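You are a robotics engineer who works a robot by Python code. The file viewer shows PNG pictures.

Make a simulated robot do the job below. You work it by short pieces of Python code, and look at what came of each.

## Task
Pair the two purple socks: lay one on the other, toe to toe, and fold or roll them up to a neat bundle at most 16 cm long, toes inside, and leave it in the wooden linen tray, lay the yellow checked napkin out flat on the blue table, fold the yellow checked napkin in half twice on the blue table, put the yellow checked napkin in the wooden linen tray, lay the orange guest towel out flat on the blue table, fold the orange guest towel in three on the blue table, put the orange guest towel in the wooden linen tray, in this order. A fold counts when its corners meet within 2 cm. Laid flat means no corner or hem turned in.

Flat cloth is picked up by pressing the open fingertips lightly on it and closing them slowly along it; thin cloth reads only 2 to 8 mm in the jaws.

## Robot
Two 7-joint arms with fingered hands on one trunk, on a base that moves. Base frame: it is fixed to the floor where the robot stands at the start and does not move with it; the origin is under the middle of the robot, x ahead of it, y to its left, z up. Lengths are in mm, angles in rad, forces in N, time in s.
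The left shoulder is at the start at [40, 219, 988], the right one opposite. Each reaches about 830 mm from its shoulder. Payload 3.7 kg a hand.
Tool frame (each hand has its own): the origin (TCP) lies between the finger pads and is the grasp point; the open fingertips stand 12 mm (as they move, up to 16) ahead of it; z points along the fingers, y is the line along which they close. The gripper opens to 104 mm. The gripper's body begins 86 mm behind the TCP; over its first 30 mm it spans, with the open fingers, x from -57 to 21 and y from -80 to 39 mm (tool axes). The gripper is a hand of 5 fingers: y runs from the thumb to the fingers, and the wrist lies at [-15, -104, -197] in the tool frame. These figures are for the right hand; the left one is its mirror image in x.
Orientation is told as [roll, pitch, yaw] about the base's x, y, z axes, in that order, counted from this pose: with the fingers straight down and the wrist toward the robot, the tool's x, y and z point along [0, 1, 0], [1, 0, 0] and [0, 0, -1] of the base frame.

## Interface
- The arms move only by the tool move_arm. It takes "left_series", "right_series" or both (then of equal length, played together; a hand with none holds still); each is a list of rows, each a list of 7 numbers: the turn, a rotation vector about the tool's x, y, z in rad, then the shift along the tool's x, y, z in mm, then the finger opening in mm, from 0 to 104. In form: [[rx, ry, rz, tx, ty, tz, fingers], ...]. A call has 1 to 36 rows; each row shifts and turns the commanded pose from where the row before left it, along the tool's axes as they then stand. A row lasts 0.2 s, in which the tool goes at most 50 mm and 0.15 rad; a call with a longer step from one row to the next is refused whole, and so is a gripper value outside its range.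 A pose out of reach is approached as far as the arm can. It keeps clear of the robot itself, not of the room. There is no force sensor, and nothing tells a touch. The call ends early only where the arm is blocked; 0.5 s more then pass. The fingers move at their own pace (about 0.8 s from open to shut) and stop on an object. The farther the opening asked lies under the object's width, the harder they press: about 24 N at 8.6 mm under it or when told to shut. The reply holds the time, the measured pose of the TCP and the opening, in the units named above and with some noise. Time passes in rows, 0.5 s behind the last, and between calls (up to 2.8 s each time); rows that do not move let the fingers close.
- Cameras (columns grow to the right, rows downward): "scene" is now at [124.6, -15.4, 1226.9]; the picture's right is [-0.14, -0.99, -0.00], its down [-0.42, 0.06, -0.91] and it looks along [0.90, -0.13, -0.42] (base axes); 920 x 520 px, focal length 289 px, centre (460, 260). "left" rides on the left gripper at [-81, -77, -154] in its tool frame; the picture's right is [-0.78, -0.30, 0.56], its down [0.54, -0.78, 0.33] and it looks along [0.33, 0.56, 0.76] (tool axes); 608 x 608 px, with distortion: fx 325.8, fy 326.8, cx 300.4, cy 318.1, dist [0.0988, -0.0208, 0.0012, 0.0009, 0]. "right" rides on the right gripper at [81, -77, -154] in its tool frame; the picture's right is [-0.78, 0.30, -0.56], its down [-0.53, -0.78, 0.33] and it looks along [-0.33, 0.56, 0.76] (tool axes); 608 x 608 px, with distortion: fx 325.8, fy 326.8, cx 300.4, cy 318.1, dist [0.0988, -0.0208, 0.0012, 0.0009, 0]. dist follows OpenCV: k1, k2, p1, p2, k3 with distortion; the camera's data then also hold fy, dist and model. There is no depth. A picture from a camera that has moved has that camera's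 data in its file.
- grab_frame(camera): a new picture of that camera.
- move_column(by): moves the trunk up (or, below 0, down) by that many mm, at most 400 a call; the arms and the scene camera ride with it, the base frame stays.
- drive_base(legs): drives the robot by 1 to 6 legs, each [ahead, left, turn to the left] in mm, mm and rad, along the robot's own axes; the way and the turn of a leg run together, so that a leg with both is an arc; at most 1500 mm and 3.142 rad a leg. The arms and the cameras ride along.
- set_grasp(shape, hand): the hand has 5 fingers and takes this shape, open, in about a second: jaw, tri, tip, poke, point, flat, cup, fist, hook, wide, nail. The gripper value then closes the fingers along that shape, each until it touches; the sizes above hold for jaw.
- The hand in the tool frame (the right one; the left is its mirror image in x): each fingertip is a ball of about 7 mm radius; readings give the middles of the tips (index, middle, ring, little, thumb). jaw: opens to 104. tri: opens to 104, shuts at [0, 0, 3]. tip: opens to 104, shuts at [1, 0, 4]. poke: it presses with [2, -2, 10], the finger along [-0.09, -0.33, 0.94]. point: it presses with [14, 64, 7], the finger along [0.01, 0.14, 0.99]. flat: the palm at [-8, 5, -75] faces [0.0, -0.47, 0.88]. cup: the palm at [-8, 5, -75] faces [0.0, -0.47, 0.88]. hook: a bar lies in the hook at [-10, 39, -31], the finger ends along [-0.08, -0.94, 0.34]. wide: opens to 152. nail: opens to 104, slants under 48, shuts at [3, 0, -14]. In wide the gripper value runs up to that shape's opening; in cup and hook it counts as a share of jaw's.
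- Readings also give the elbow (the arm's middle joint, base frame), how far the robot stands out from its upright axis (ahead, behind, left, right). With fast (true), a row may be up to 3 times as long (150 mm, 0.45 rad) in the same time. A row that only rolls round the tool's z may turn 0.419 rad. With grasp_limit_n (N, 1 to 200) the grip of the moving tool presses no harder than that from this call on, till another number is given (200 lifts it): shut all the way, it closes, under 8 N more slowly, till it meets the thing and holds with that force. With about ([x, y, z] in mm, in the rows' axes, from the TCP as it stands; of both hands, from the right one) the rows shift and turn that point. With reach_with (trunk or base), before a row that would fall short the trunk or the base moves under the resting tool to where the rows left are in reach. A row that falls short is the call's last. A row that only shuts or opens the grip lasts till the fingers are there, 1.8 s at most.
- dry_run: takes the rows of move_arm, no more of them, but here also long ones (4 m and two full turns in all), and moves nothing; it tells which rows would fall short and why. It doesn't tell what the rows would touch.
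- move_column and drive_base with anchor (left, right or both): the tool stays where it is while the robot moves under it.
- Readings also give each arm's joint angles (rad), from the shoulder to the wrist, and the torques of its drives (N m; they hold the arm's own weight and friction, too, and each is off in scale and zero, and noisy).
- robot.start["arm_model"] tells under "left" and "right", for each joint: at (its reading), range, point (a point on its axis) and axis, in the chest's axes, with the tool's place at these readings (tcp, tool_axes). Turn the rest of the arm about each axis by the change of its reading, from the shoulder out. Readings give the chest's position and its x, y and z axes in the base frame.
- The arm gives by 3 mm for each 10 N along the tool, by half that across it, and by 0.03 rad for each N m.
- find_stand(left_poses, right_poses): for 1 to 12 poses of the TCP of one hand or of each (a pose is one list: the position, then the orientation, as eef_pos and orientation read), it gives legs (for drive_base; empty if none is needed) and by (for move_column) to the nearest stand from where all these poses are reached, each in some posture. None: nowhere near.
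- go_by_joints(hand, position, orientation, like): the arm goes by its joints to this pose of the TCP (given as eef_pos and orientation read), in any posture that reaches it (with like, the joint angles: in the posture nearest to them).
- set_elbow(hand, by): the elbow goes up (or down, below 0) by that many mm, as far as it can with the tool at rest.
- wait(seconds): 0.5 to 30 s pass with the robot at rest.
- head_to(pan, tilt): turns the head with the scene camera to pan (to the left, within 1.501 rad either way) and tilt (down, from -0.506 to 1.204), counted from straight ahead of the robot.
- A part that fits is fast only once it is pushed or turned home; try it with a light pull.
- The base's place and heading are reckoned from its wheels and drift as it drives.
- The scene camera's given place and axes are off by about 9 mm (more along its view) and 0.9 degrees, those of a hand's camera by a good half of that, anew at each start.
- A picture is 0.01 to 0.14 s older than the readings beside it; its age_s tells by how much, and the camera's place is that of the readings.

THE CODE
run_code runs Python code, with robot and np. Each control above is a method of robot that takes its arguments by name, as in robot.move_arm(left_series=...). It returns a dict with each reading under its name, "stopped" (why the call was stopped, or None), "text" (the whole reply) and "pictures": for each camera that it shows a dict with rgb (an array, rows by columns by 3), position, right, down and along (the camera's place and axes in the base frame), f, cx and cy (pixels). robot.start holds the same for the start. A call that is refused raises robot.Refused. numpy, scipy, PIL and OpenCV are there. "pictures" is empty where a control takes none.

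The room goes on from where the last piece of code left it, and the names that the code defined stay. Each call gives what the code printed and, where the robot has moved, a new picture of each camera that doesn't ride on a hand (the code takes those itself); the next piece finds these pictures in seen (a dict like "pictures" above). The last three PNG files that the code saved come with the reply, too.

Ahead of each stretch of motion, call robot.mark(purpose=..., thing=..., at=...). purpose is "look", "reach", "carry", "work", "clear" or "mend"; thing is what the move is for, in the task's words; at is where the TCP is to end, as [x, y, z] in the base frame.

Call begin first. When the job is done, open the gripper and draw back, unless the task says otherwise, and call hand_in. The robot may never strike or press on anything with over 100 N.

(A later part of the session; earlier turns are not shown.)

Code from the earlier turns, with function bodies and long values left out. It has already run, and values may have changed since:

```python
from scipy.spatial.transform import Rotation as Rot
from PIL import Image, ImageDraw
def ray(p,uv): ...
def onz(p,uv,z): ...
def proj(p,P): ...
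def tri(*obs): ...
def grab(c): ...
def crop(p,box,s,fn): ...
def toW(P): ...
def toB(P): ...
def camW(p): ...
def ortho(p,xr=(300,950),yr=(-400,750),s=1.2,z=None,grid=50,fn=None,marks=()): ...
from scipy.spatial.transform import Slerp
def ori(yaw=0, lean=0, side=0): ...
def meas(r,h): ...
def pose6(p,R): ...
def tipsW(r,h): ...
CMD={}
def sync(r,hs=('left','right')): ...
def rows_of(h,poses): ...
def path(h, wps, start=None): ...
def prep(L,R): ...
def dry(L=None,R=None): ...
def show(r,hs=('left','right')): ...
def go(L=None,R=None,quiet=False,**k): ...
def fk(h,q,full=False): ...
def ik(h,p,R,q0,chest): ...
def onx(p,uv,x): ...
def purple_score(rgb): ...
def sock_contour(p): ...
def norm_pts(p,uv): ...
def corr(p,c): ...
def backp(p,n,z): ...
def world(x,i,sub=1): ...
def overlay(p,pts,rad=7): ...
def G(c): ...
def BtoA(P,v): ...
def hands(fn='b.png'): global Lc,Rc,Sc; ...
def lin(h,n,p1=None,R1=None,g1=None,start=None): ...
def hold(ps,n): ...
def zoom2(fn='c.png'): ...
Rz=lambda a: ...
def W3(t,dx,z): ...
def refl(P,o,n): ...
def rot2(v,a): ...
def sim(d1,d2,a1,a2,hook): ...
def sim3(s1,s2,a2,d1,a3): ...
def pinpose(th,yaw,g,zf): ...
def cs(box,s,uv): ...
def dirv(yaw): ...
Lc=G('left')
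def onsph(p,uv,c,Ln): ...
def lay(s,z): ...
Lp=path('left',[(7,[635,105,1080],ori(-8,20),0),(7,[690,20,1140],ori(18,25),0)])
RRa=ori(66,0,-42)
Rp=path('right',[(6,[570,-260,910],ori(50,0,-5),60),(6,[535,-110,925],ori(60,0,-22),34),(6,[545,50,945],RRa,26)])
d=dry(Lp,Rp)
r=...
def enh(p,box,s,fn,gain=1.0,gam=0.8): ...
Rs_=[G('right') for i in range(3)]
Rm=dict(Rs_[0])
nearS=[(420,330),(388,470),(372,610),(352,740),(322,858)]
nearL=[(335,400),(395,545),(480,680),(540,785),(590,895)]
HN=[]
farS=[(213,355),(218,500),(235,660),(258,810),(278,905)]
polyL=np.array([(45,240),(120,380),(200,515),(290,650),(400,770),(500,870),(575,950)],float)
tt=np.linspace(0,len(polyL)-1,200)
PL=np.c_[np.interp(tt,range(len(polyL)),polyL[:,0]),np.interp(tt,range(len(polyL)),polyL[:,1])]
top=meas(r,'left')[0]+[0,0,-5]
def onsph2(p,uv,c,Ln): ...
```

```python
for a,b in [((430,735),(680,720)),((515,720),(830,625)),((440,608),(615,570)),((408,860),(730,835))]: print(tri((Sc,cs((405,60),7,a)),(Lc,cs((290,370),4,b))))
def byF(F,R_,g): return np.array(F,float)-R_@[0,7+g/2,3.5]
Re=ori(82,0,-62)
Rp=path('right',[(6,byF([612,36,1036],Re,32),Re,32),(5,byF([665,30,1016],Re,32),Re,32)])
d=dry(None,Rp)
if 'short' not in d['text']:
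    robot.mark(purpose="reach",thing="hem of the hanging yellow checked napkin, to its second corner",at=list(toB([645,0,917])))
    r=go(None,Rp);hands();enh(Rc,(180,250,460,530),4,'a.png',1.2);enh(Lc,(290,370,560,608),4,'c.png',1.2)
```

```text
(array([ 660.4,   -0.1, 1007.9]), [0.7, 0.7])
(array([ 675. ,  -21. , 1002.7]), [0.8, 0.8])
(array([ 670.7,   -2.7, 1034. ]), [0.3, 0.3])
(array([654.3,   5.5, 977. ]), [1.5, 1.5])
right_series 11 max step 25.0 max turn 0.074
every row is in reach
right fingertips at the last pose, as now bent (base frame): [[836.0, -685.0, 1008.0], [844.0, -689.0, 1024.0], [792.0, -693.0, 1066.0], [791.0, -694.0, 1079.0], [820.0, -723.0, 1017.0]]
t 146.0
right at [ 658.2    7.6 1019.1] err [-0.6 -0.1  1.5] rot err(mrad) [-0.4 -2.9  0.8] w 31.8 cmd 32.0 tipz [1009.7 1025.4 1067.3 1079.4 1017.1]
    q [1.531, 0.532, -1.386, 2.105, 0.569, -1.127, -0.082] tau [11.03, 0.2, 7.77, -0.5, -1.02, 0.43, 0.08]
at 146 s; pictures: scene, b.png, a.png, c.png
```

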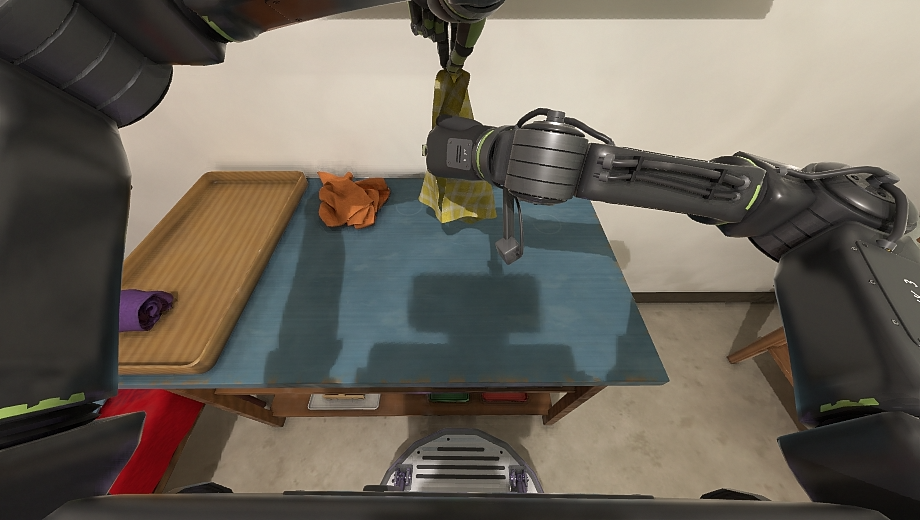

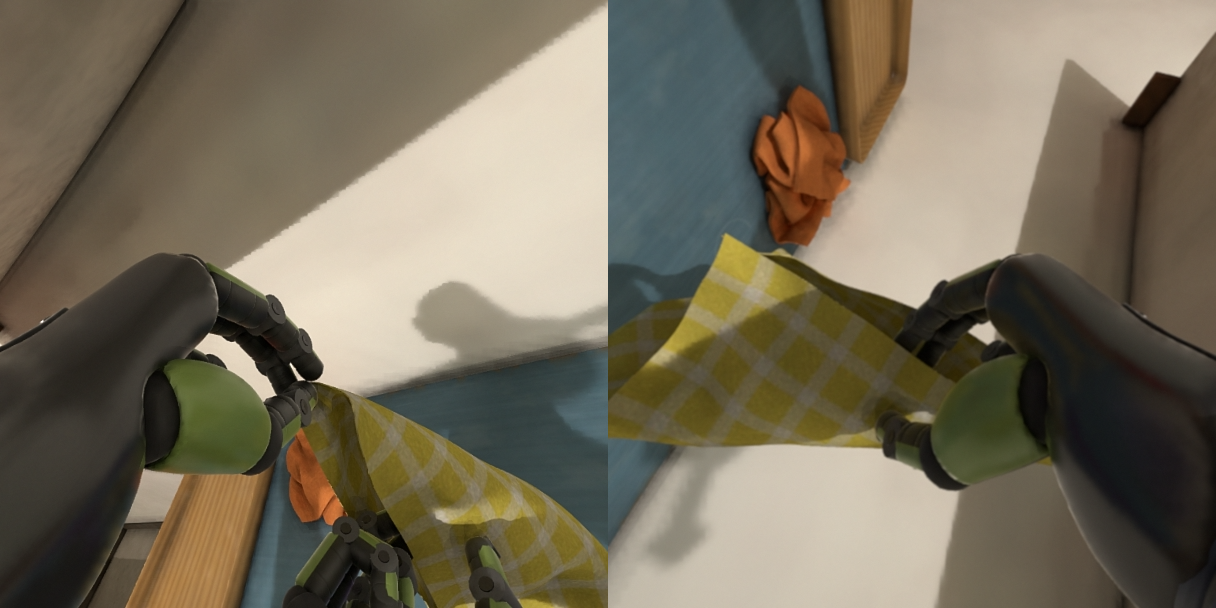

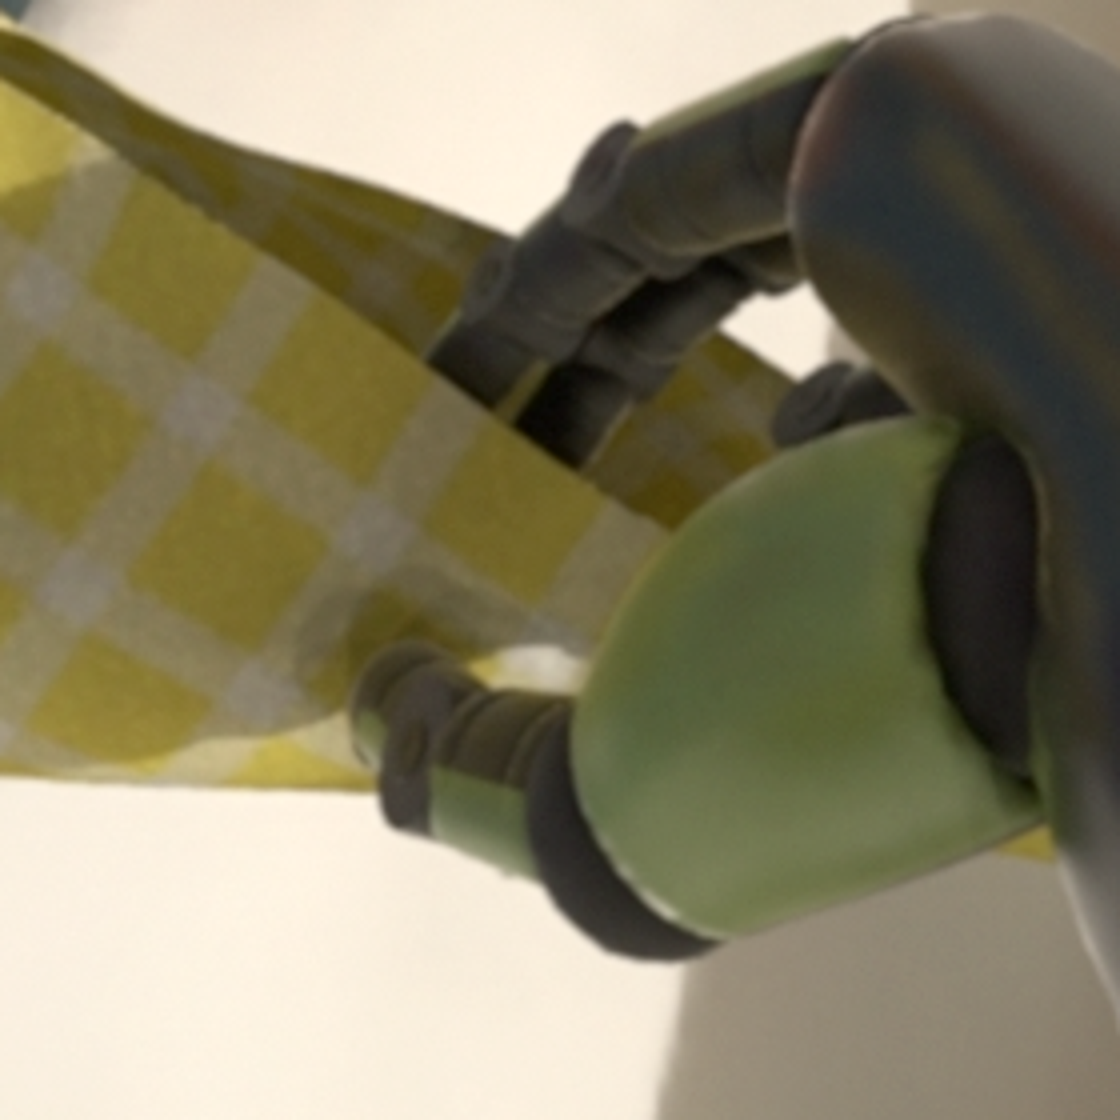

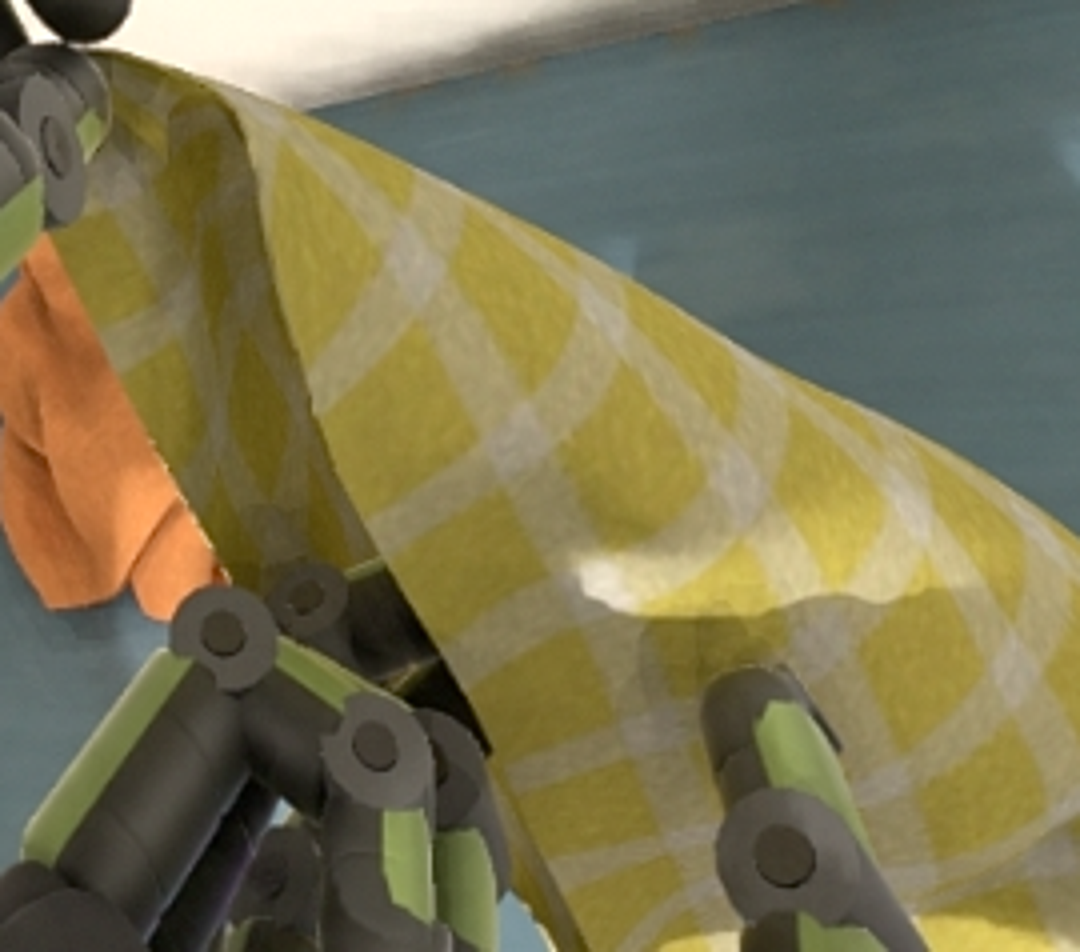

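```python
enh(Sc,(405,165,515,235),9,'c.png',1.1)
for uv in[(437,216),(440,222),(435,207)]: print(tri((Sc,uv),(Rc,(117,234))))
Rp=path('right',[(3,byF([666,10,1008],Re,16),Re,16),(5,byF([655,2,962],ori(80,0,-54),14),ori(80,0,-54),14),(3,byF([648,0,935],ori(78,0,-48),14),ori(78,0,-48),14)])
r=go(None,hold(Rp,2));hands();enh(Rc,(160,230,440,510),4,'a.png',1.2)
```

```text
(array([653.9,  55.8, 888.1]), [5.6, 5.6])
(array([633.5,  47.3, 898.1]), [0.8, 0.8])
(array([671.8,  61.9, 884.6]), [13.9, 13.9])
t 150.7
right at [641.9 -14.6 938.9] err [-0.7 -1.4  1.6] rot err(mrad) [0.4 1.7 0.6] w 12.7 cmd 14.0 tipz [ 929.1  942.5  994.9 1007.7  936.7]
    q [1.405, 0.583, -1.4, 2.103, 0.648, -1.124, -0.009] tau [11.97, 0.19, 7.94, 0.58, -0.79, 0.4, 0.08]
at 151 s; pictures: scene, c.png, b.png, a.png
```

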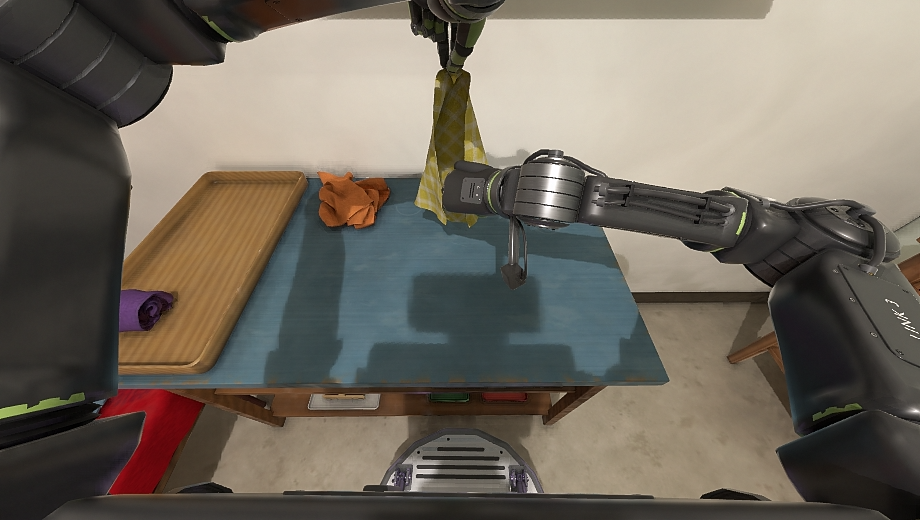

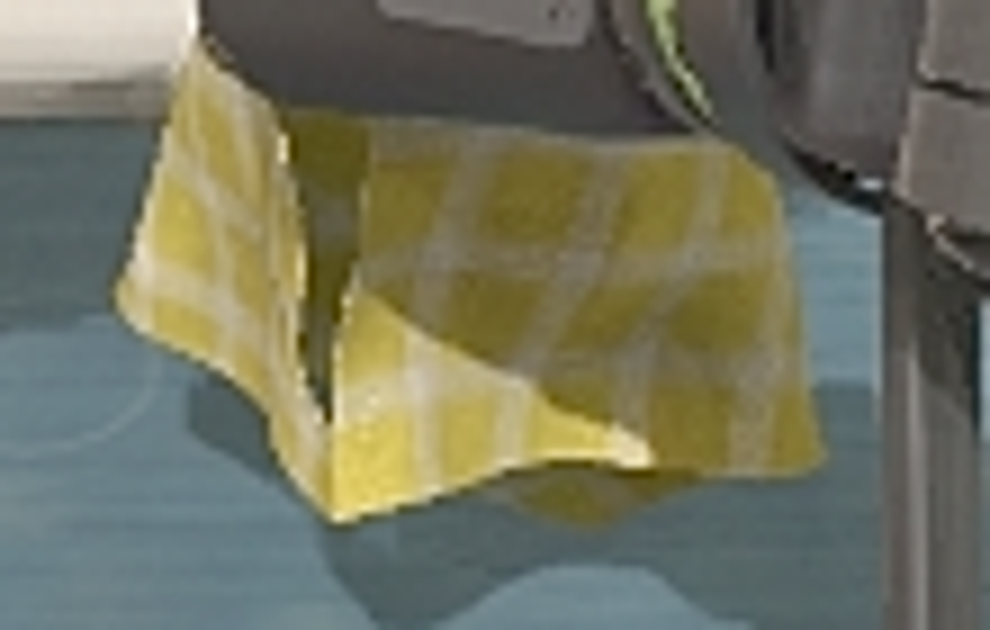

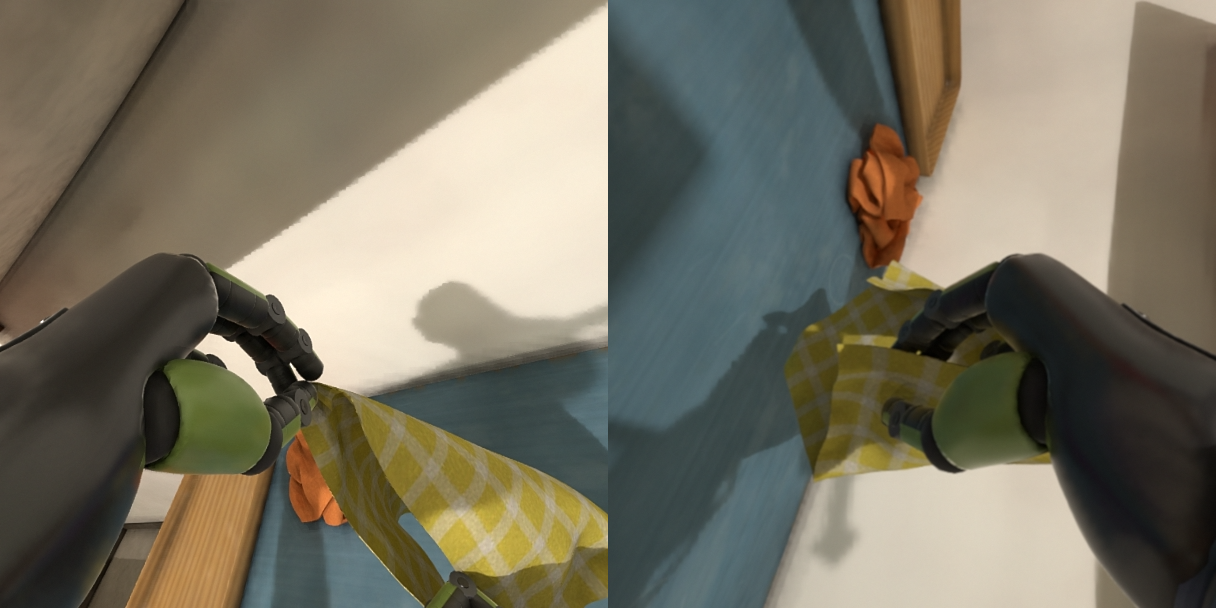

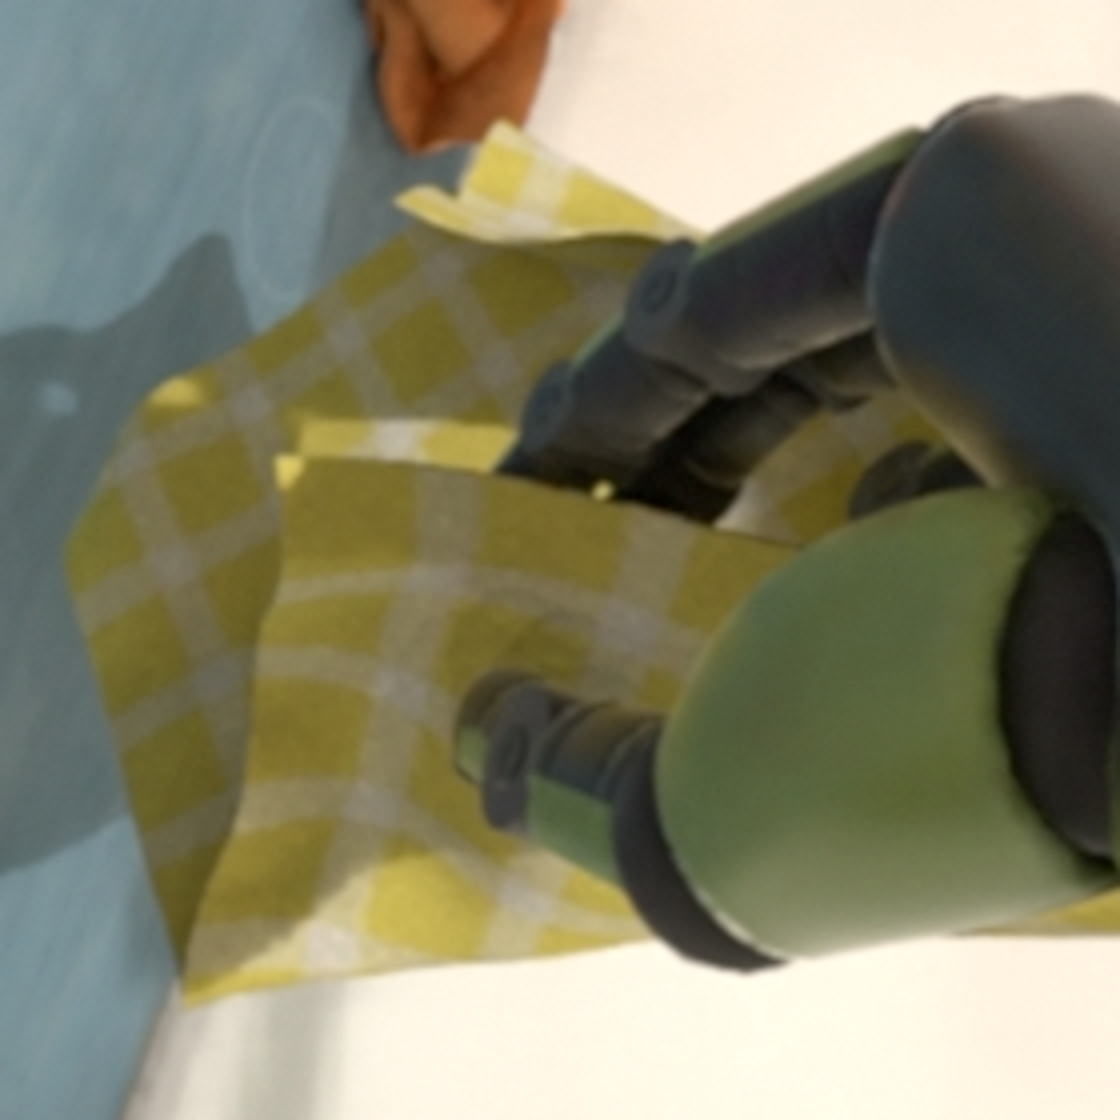

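```python
c3,e=tri((Sc,(472,227)),(Rc,(229,344.5)));print(c3,e,tipsW(r,'right')[[0,1,4]])
pr,Rr,_=meas(r,'right');print('corner in tool',(c3-pr)@Rr)
```

```text
[609.1 -10.6 907.9] [3.2, 3.2] [[641.6  -0.2 929.1]
 [653.3  -2.5 942.5]
 [640.9 -29.7 936.7]]
corner in tool [45.  -2.9 -3.6]
at 151 s; pictures: none, as the robot has not moved
```

```python
pr,Rr,_=CMD['right']
r=go(None,hold(path('right',[(4,pr+[-14,1,-22],None,14)]),1));hands();enh(Rc,(200,290,380,470),5,'a.png',1.2);enh(Sc,(430,180,520,250),9,'c.png',1.1)
```

```text
t 153.2
right at [628.5 -13.8 916.3] err [-0.1 -1.7  1. ] rot err(mrad) [0.4 1.7 0.6] w 12.7 cmd 14.0 tipz [906.5 919.9 972.3 985.1 914.1]
    q [1.351, 0.585, -1.422, 2.149, 0.564, -1.141, 0.033] tau [10.71, 0.47, 8.03, 0.69, -0.7, 0.46, 0.06]
at 153 s; pictures: scene, b.png, a.png, c.png
```

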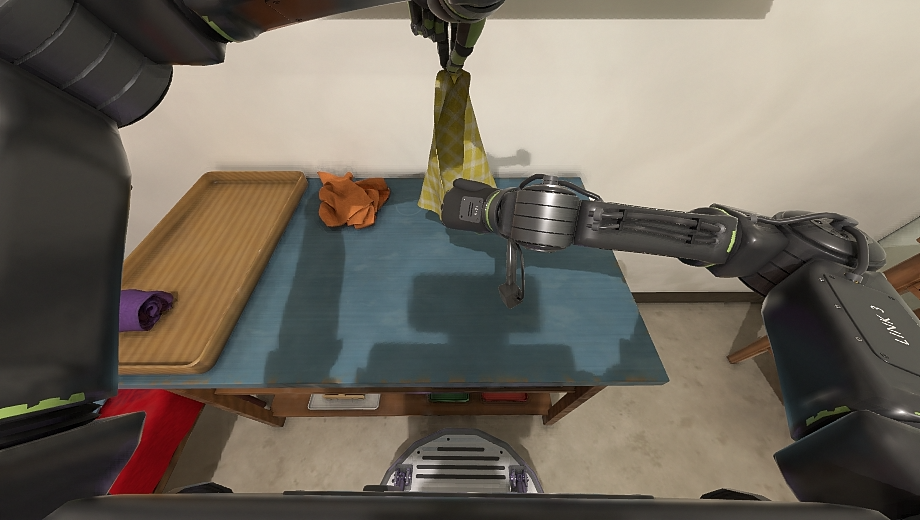

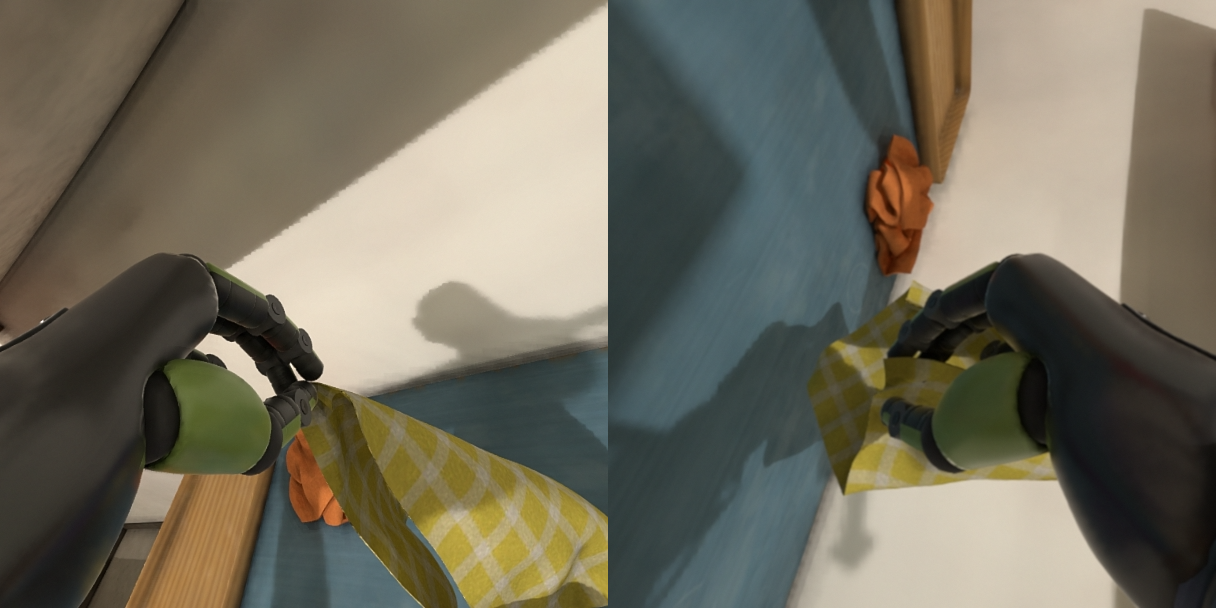

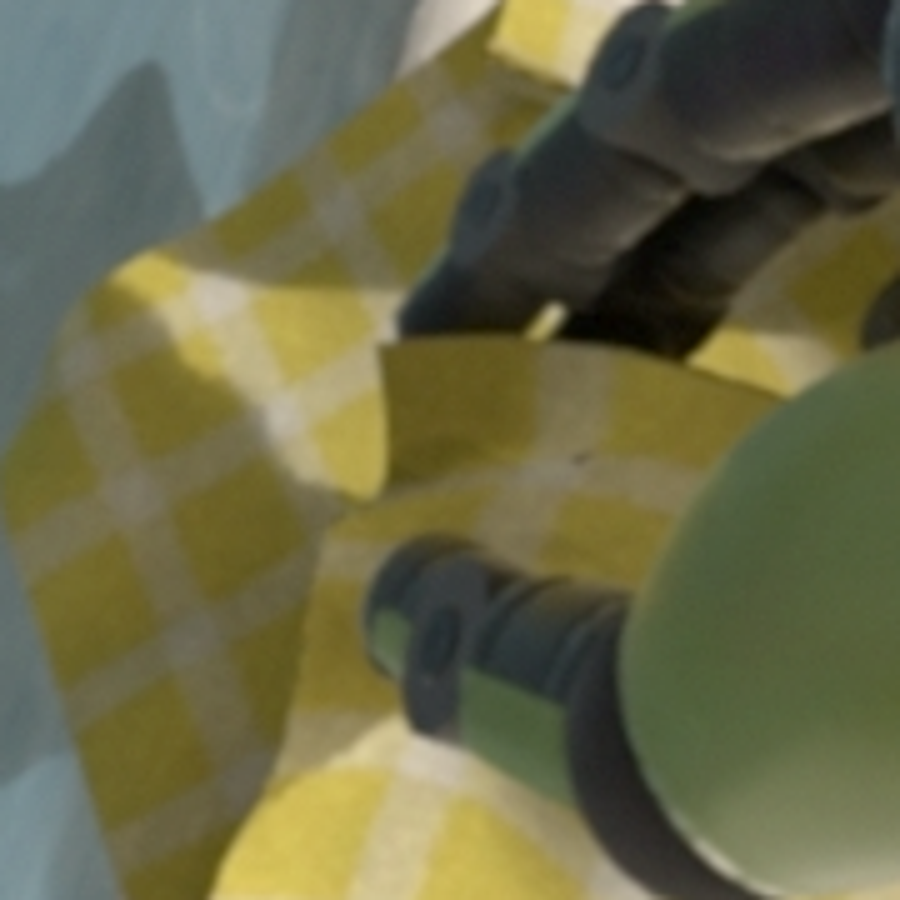

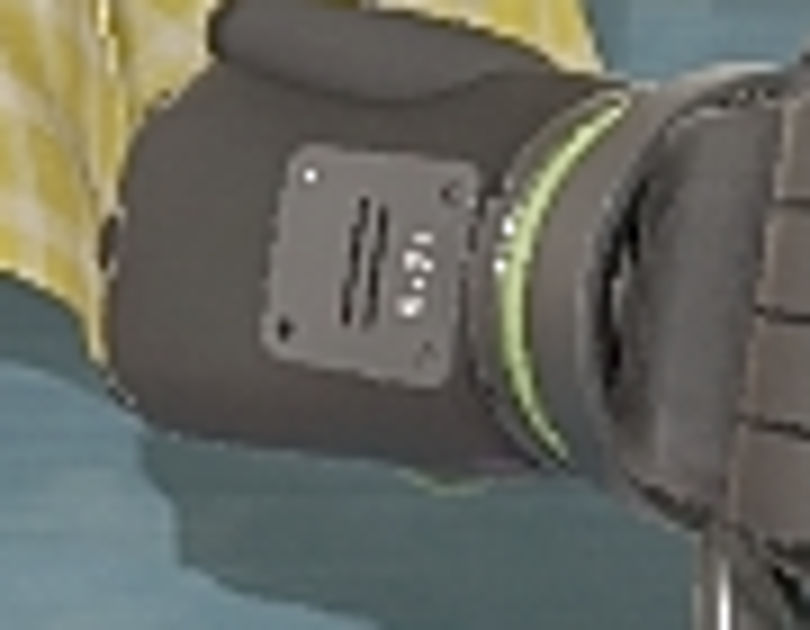

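```python
pr,Rr,_=CMD['right']
r=go(None,hold(lin('right',2,None,None,0),3),grasp_limit_n=10);print(r['right_fingertips'])
Rc=G('right');enh(Rc,(200,290,380,470),5,'a.png',1.2)
pl=CMD['left'][0].copy();pr=CMD['right'][0].copy();print(np.linalg.norm(pl-pr))
def spread(n,mid1,sep1,RL1,RR1):
    pl,RL0,_=CMD['left'];pr,RR0,_=CMD['right'];m0=(pl+pr)/2;s0=pl-pr;l0=np.linalg.norm(s0);sep1=np.array(sep1,float);l1=np.linalg.norm(sep1)
    ax=np.cross(s0,sep1);an=np.arctan2(np.linalg.norm(ax),s0@sep1);ax=ax/max(np.linalg.norm(ax),1e-9)
    SL=Slerp([0,1],Rot.from_matrix(np.array([RL0,RL1])));SR=Slerp([0,1],Rot.from_matrix(np.array([RR0,RR1])));Lp=[];Rp=[]
    for t in np.arange(1,n+1)/n:
        s=0.5*t+0.5*(3*t*t-2*t**3);v=Rot.from_rotvec(ax*an*s).apply(s0/l0)*(l0+(l1-l0)*min(1,3*s));m=m0+(np.array(mid1)-m0)*s
        Lp.append((m+v/2,SL(s).as_matrix(),0));Rp.append((m-v/2,SR(s).as_matrix(),0))
    return Lp,Rp
Lp,Rp=spread(16,[700,0,1040],[0,212,0],ori(-40,10),ori(55,10,0))
d=dry(Lp,Rp)
if 'short' not in d['text']:
    robot.mark(purpose="work",thing="spread the yellow checked napkin between both hands",at=list(toB([700,-106,1040])))
    r=go(hold(Lp,2),Rp);print(r['left_fingertips'],r['right_fingertips']);hands();crop(Sc,(340,60,580,280),5,'c.png')
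```

```text
t 155.4
right at [628.5 -13.8 916.4] err [-0.1 -1.7  1.1] rot err(mrad) [0.4 1.7 0.6] w 5.8 cmd 0.0 tipz [908.2 921.8 978.3 989.8 915.2]
    q [1.351, 0.586, -1.422, 2.149, 0.564, -1.14, 0.033] tau [11.34, 0.07, 7.74, 1.22, -0.84, 0.38, 0.1]
[[8.2, 6.5, 3.2], [-9.1, 6.0, 2.0], [-25.1, -5.7, -64.6], [-36.1, -5.5, -69.6], [0.7, -4.0, 1.0]]
235.12077487911094
left_series 16 max step 10.8 max turn 0.081
right_series 16 max step 13.7 max turn 0.071
every row is in reach
left fingertips at the last pose, as now bent (base frame): [[898.0, -636.0, 1040.0], [910.0, -623.0, 1041.0], [913.0, -597.0, 1105.0], [922.0, -589.0, 1110.0], [899.0, -620.0, 1040.0]]
right fingertips at the last pose, as now bent (base frame): [[831.0, -813.0, 1039.0], [840.0, -828.0, 1040.0], [831.0, -854.0, 1105.0], [837.0, -864.0, 1109.0], [826.0, -826.0, 1039.0]]
t 160.2
left at [ 701.1  106.9 1040.1] err [1.1 0.9 0.1] rot err(mrad) [-7.4  0.4  3.1] w 7.9 cmd 0 tipz [1038.6 1039.2 1104.3 1108.  1039.4]
    q [1.742, 0.731, -1.389, 1.621, 1.532, -1.051, 0.248] tau [14.89, -0.19, 7.32, -0.29, -0.5, 0.63, 0.08]
right at [ 700.7 -106.  1040.2] err [0.7 0.  0.2] rot err(mrad) [-4.6 -4.   3. ] w 5.7 cmd 0 tipz [1038.1 1038.3 1105.  1108.  1037.5]
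    q [1.557, 0.679, -1.112, 1.489, 1.644, -1.206, -0.162] tau [13.46, 0.78, 7.9, -0.07, -0.03, 0.7, -0.02]
[[-8.0, 10.0, 3.4], [9.0, 5.6, 1.9], [25.4, -3.5, -66.0], [37.2, -5.1, -70.2], [0.1, -4.1, 0.0]] [[8.2, 6.5, 3.2], [-9.1, 7.3, 3.3], [-24.9, -5.0, -66.5], [-36.1, -5.5, -69.6], [1.3, -5.3, 1.8]]
at 161 s; pictures: scene, a.png, b.png, c.png
```

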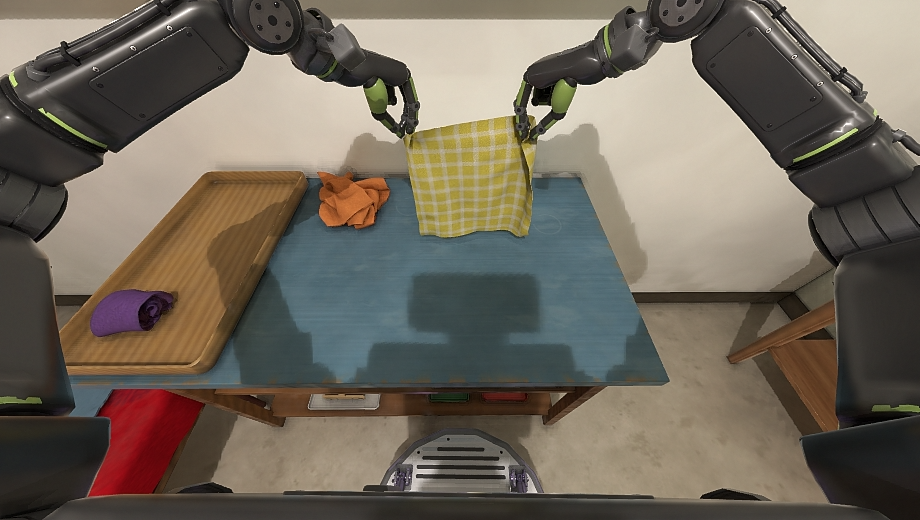

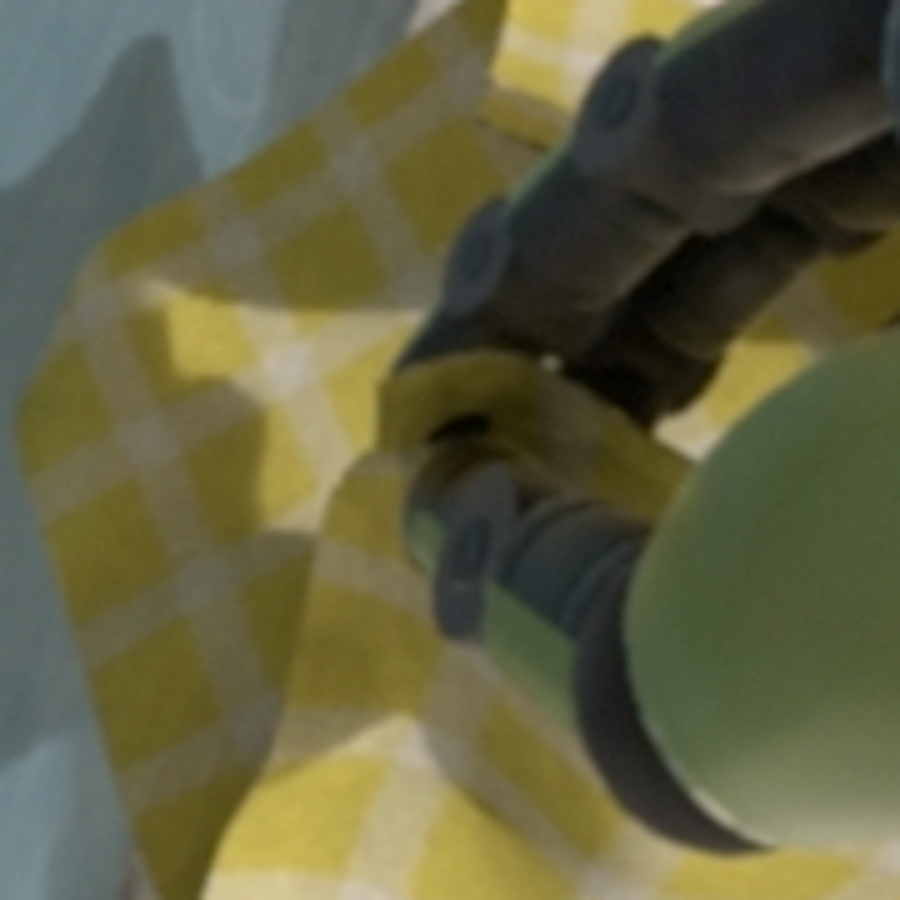

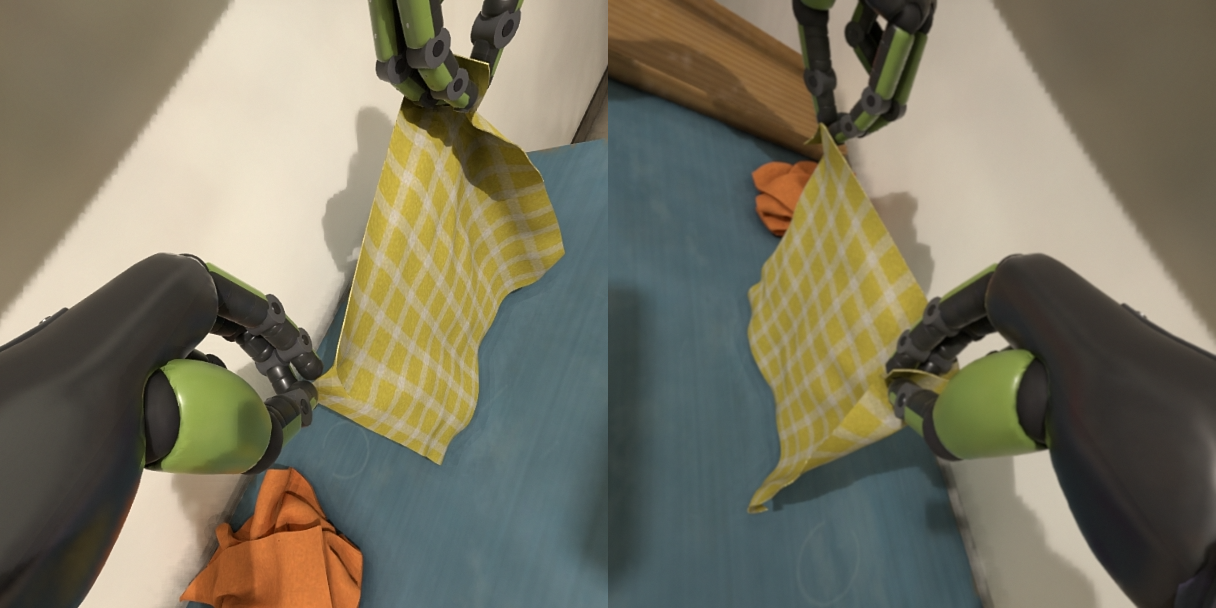

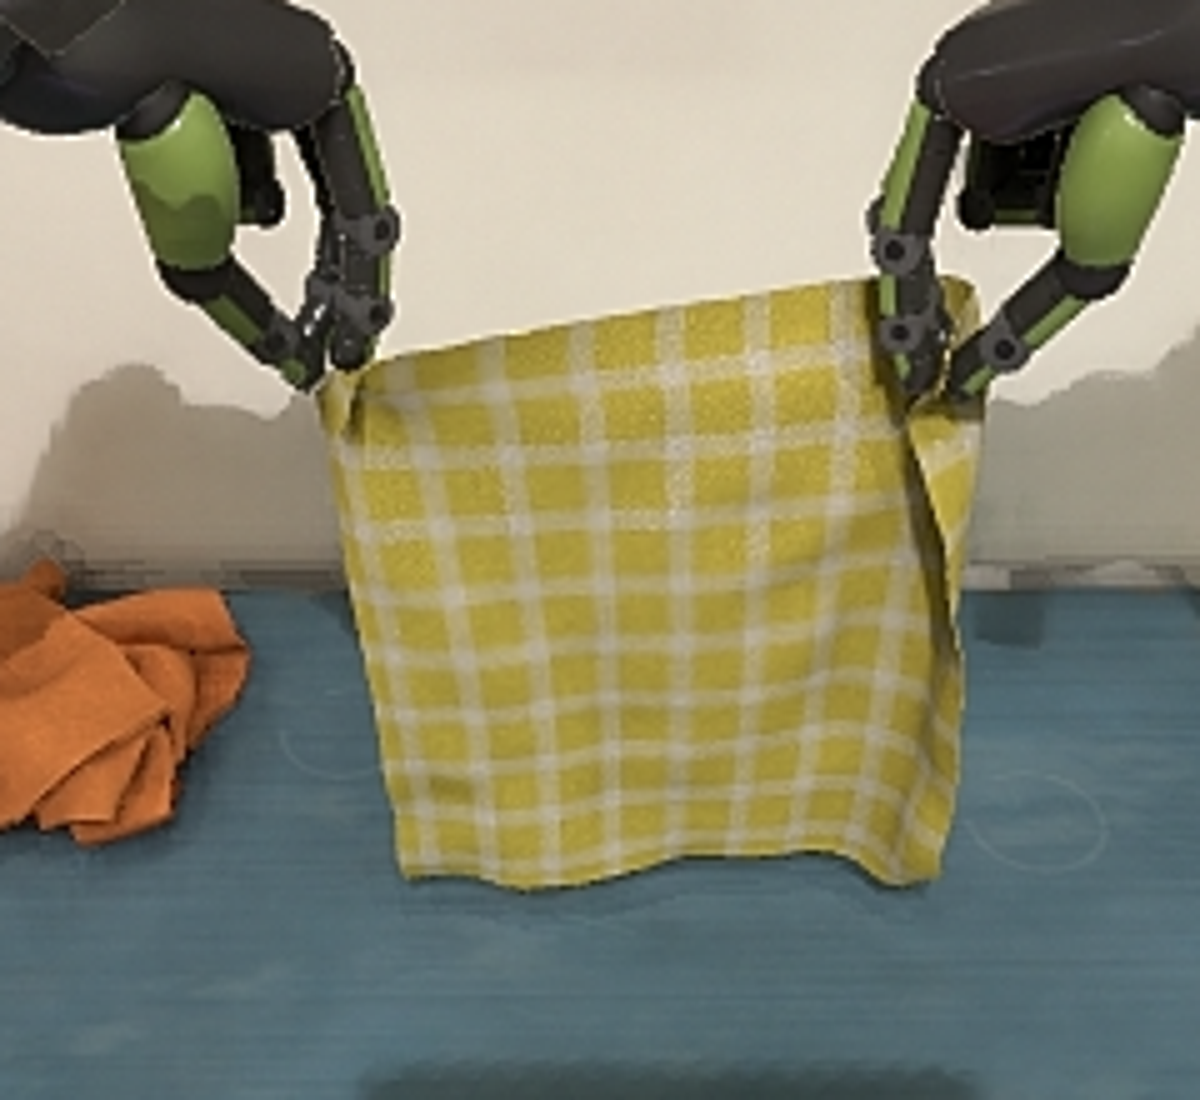

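```python
Lp=path('left',[(4,[748,107,1040],ori(-40,10),0),(3,[730,108,1012],None,0),(12,[500,112,806],ori(-48,4),0),(3,[474,113,790],ori(-48,0),0)])
Rp=path('right',[(4,[748,-107,1036],ori(58,8),0),(3,[730,-107,1008],ori(64,4),0),(12,[500,-110,806],ori(98,-16),0),(3,[474,-111,790],ori(102,-20),0)])
d=dry(Lp,Rp)
if 'short' not in d['text']:
    robot.mark(purpose="work",thing="lay the yellow checked napkin out flat",at=list(toB([474,-111,790])))
    r=go(Lp,Rp);hands();ortho(Sc,xr=(400,820),yr=(-250,250),s=2.4,z=762,fn='a.png',grid=50)
```

```text
left_series 22 max step 31.7 max turn 0.023
right_series 22 max step 31.4 max turn 0.057
every row is in reach
left fingertips at the last pose, as now bent (base frame): [[685.0, -554.0, 788.0], [699.0, -544.0, 790.0], [710.0, -529.0, 857.0], [720.0, -523.0, 862.0], [687.0, -539.0, 791.0]]
right fingertips at the last pose, as now bent (base frame): [[607.0, -748.0, 785.0], [624.0, -750.0, 785.0], [641.0, -740.0, 854.0], [653.0, -740.0, 858.0], [613.0, -760.0, 791.0]]
t 166.0
left at [472.8 114.5 790.1] err [-1.2  1.5  0.1] rot err(mrad) [ 1.6  4.2 -1.2] w 7.9 cmd 0.0 tipz [786.7 788.2 856.1 860.2 790.1]
    q [1.262, 1.033, -1.658, 2.391, 0.799, -0.92, 0.705] tau [9.92, 2.11, 5.25, 2.08, -0.46, 0.34, 0.1]
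right at [ 475.2 -111.6  790.1] err [ 1.2 -0.6  0.1] rot err(mrad) [ 3.2 -0.3 -1.9] w 5.7 cmd 0.0 tipz [784.9 784.5 854.4 857.5 790.6]
    q [1.236, 0.75, -1.45, 2.101, 1.433, -1.328, -0.457] tau [10.28, 0.96, 6.95, 0.82, 0.13, 0.18, 0.1]
at 166 s; pictures: scene, b.png, a.png
```

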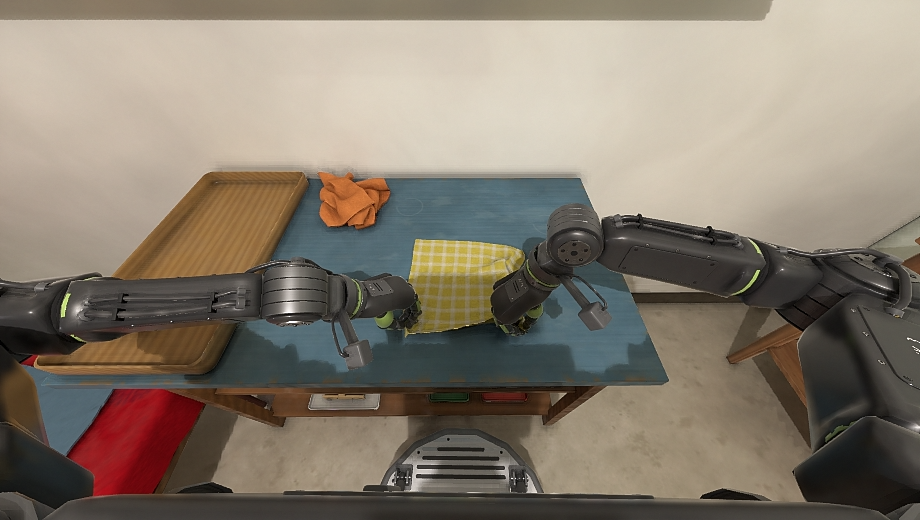

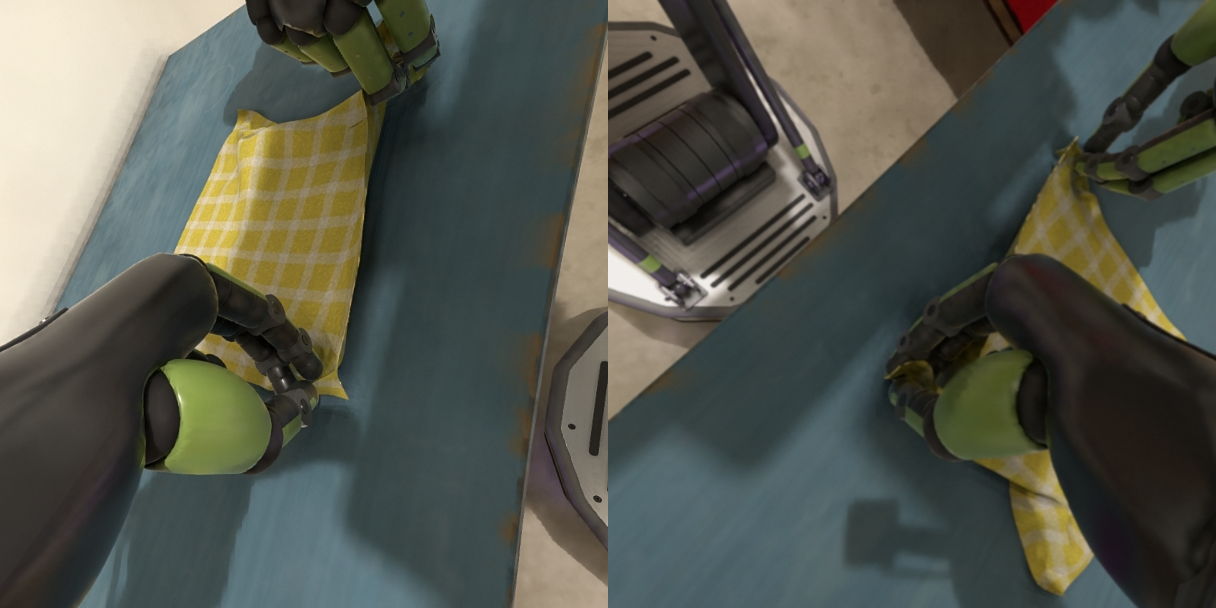

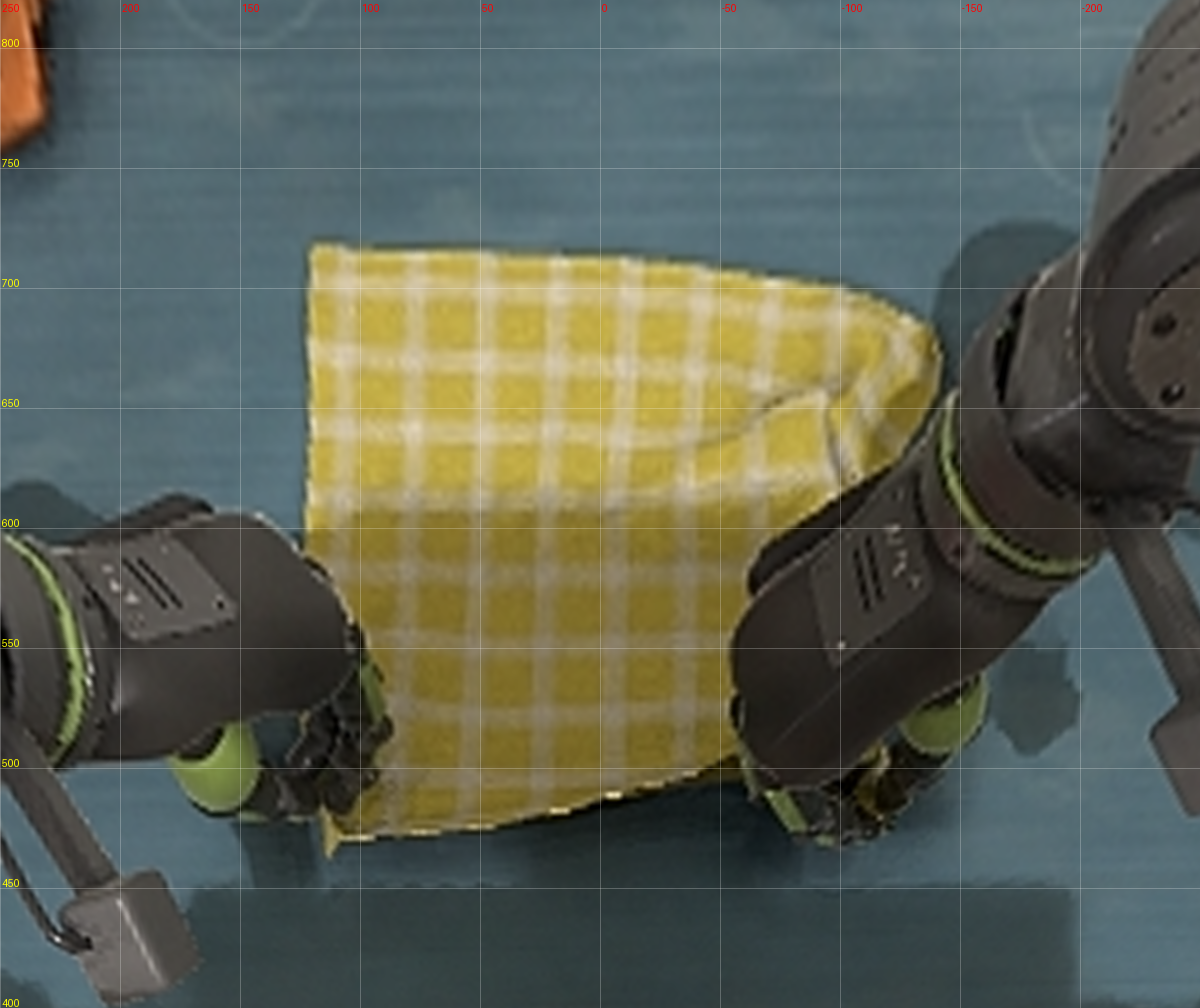

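```python
enh(Lc,(200,10,440,200),5,'a.png',1.1);enh(Rc,(260,330,520,608),4,'b.png',1.2);enh(Sc,(470,230,560,345),9,'c.png',1.1)
```

```text
at 166 s; pictures: a.png, b.png, c.png
```

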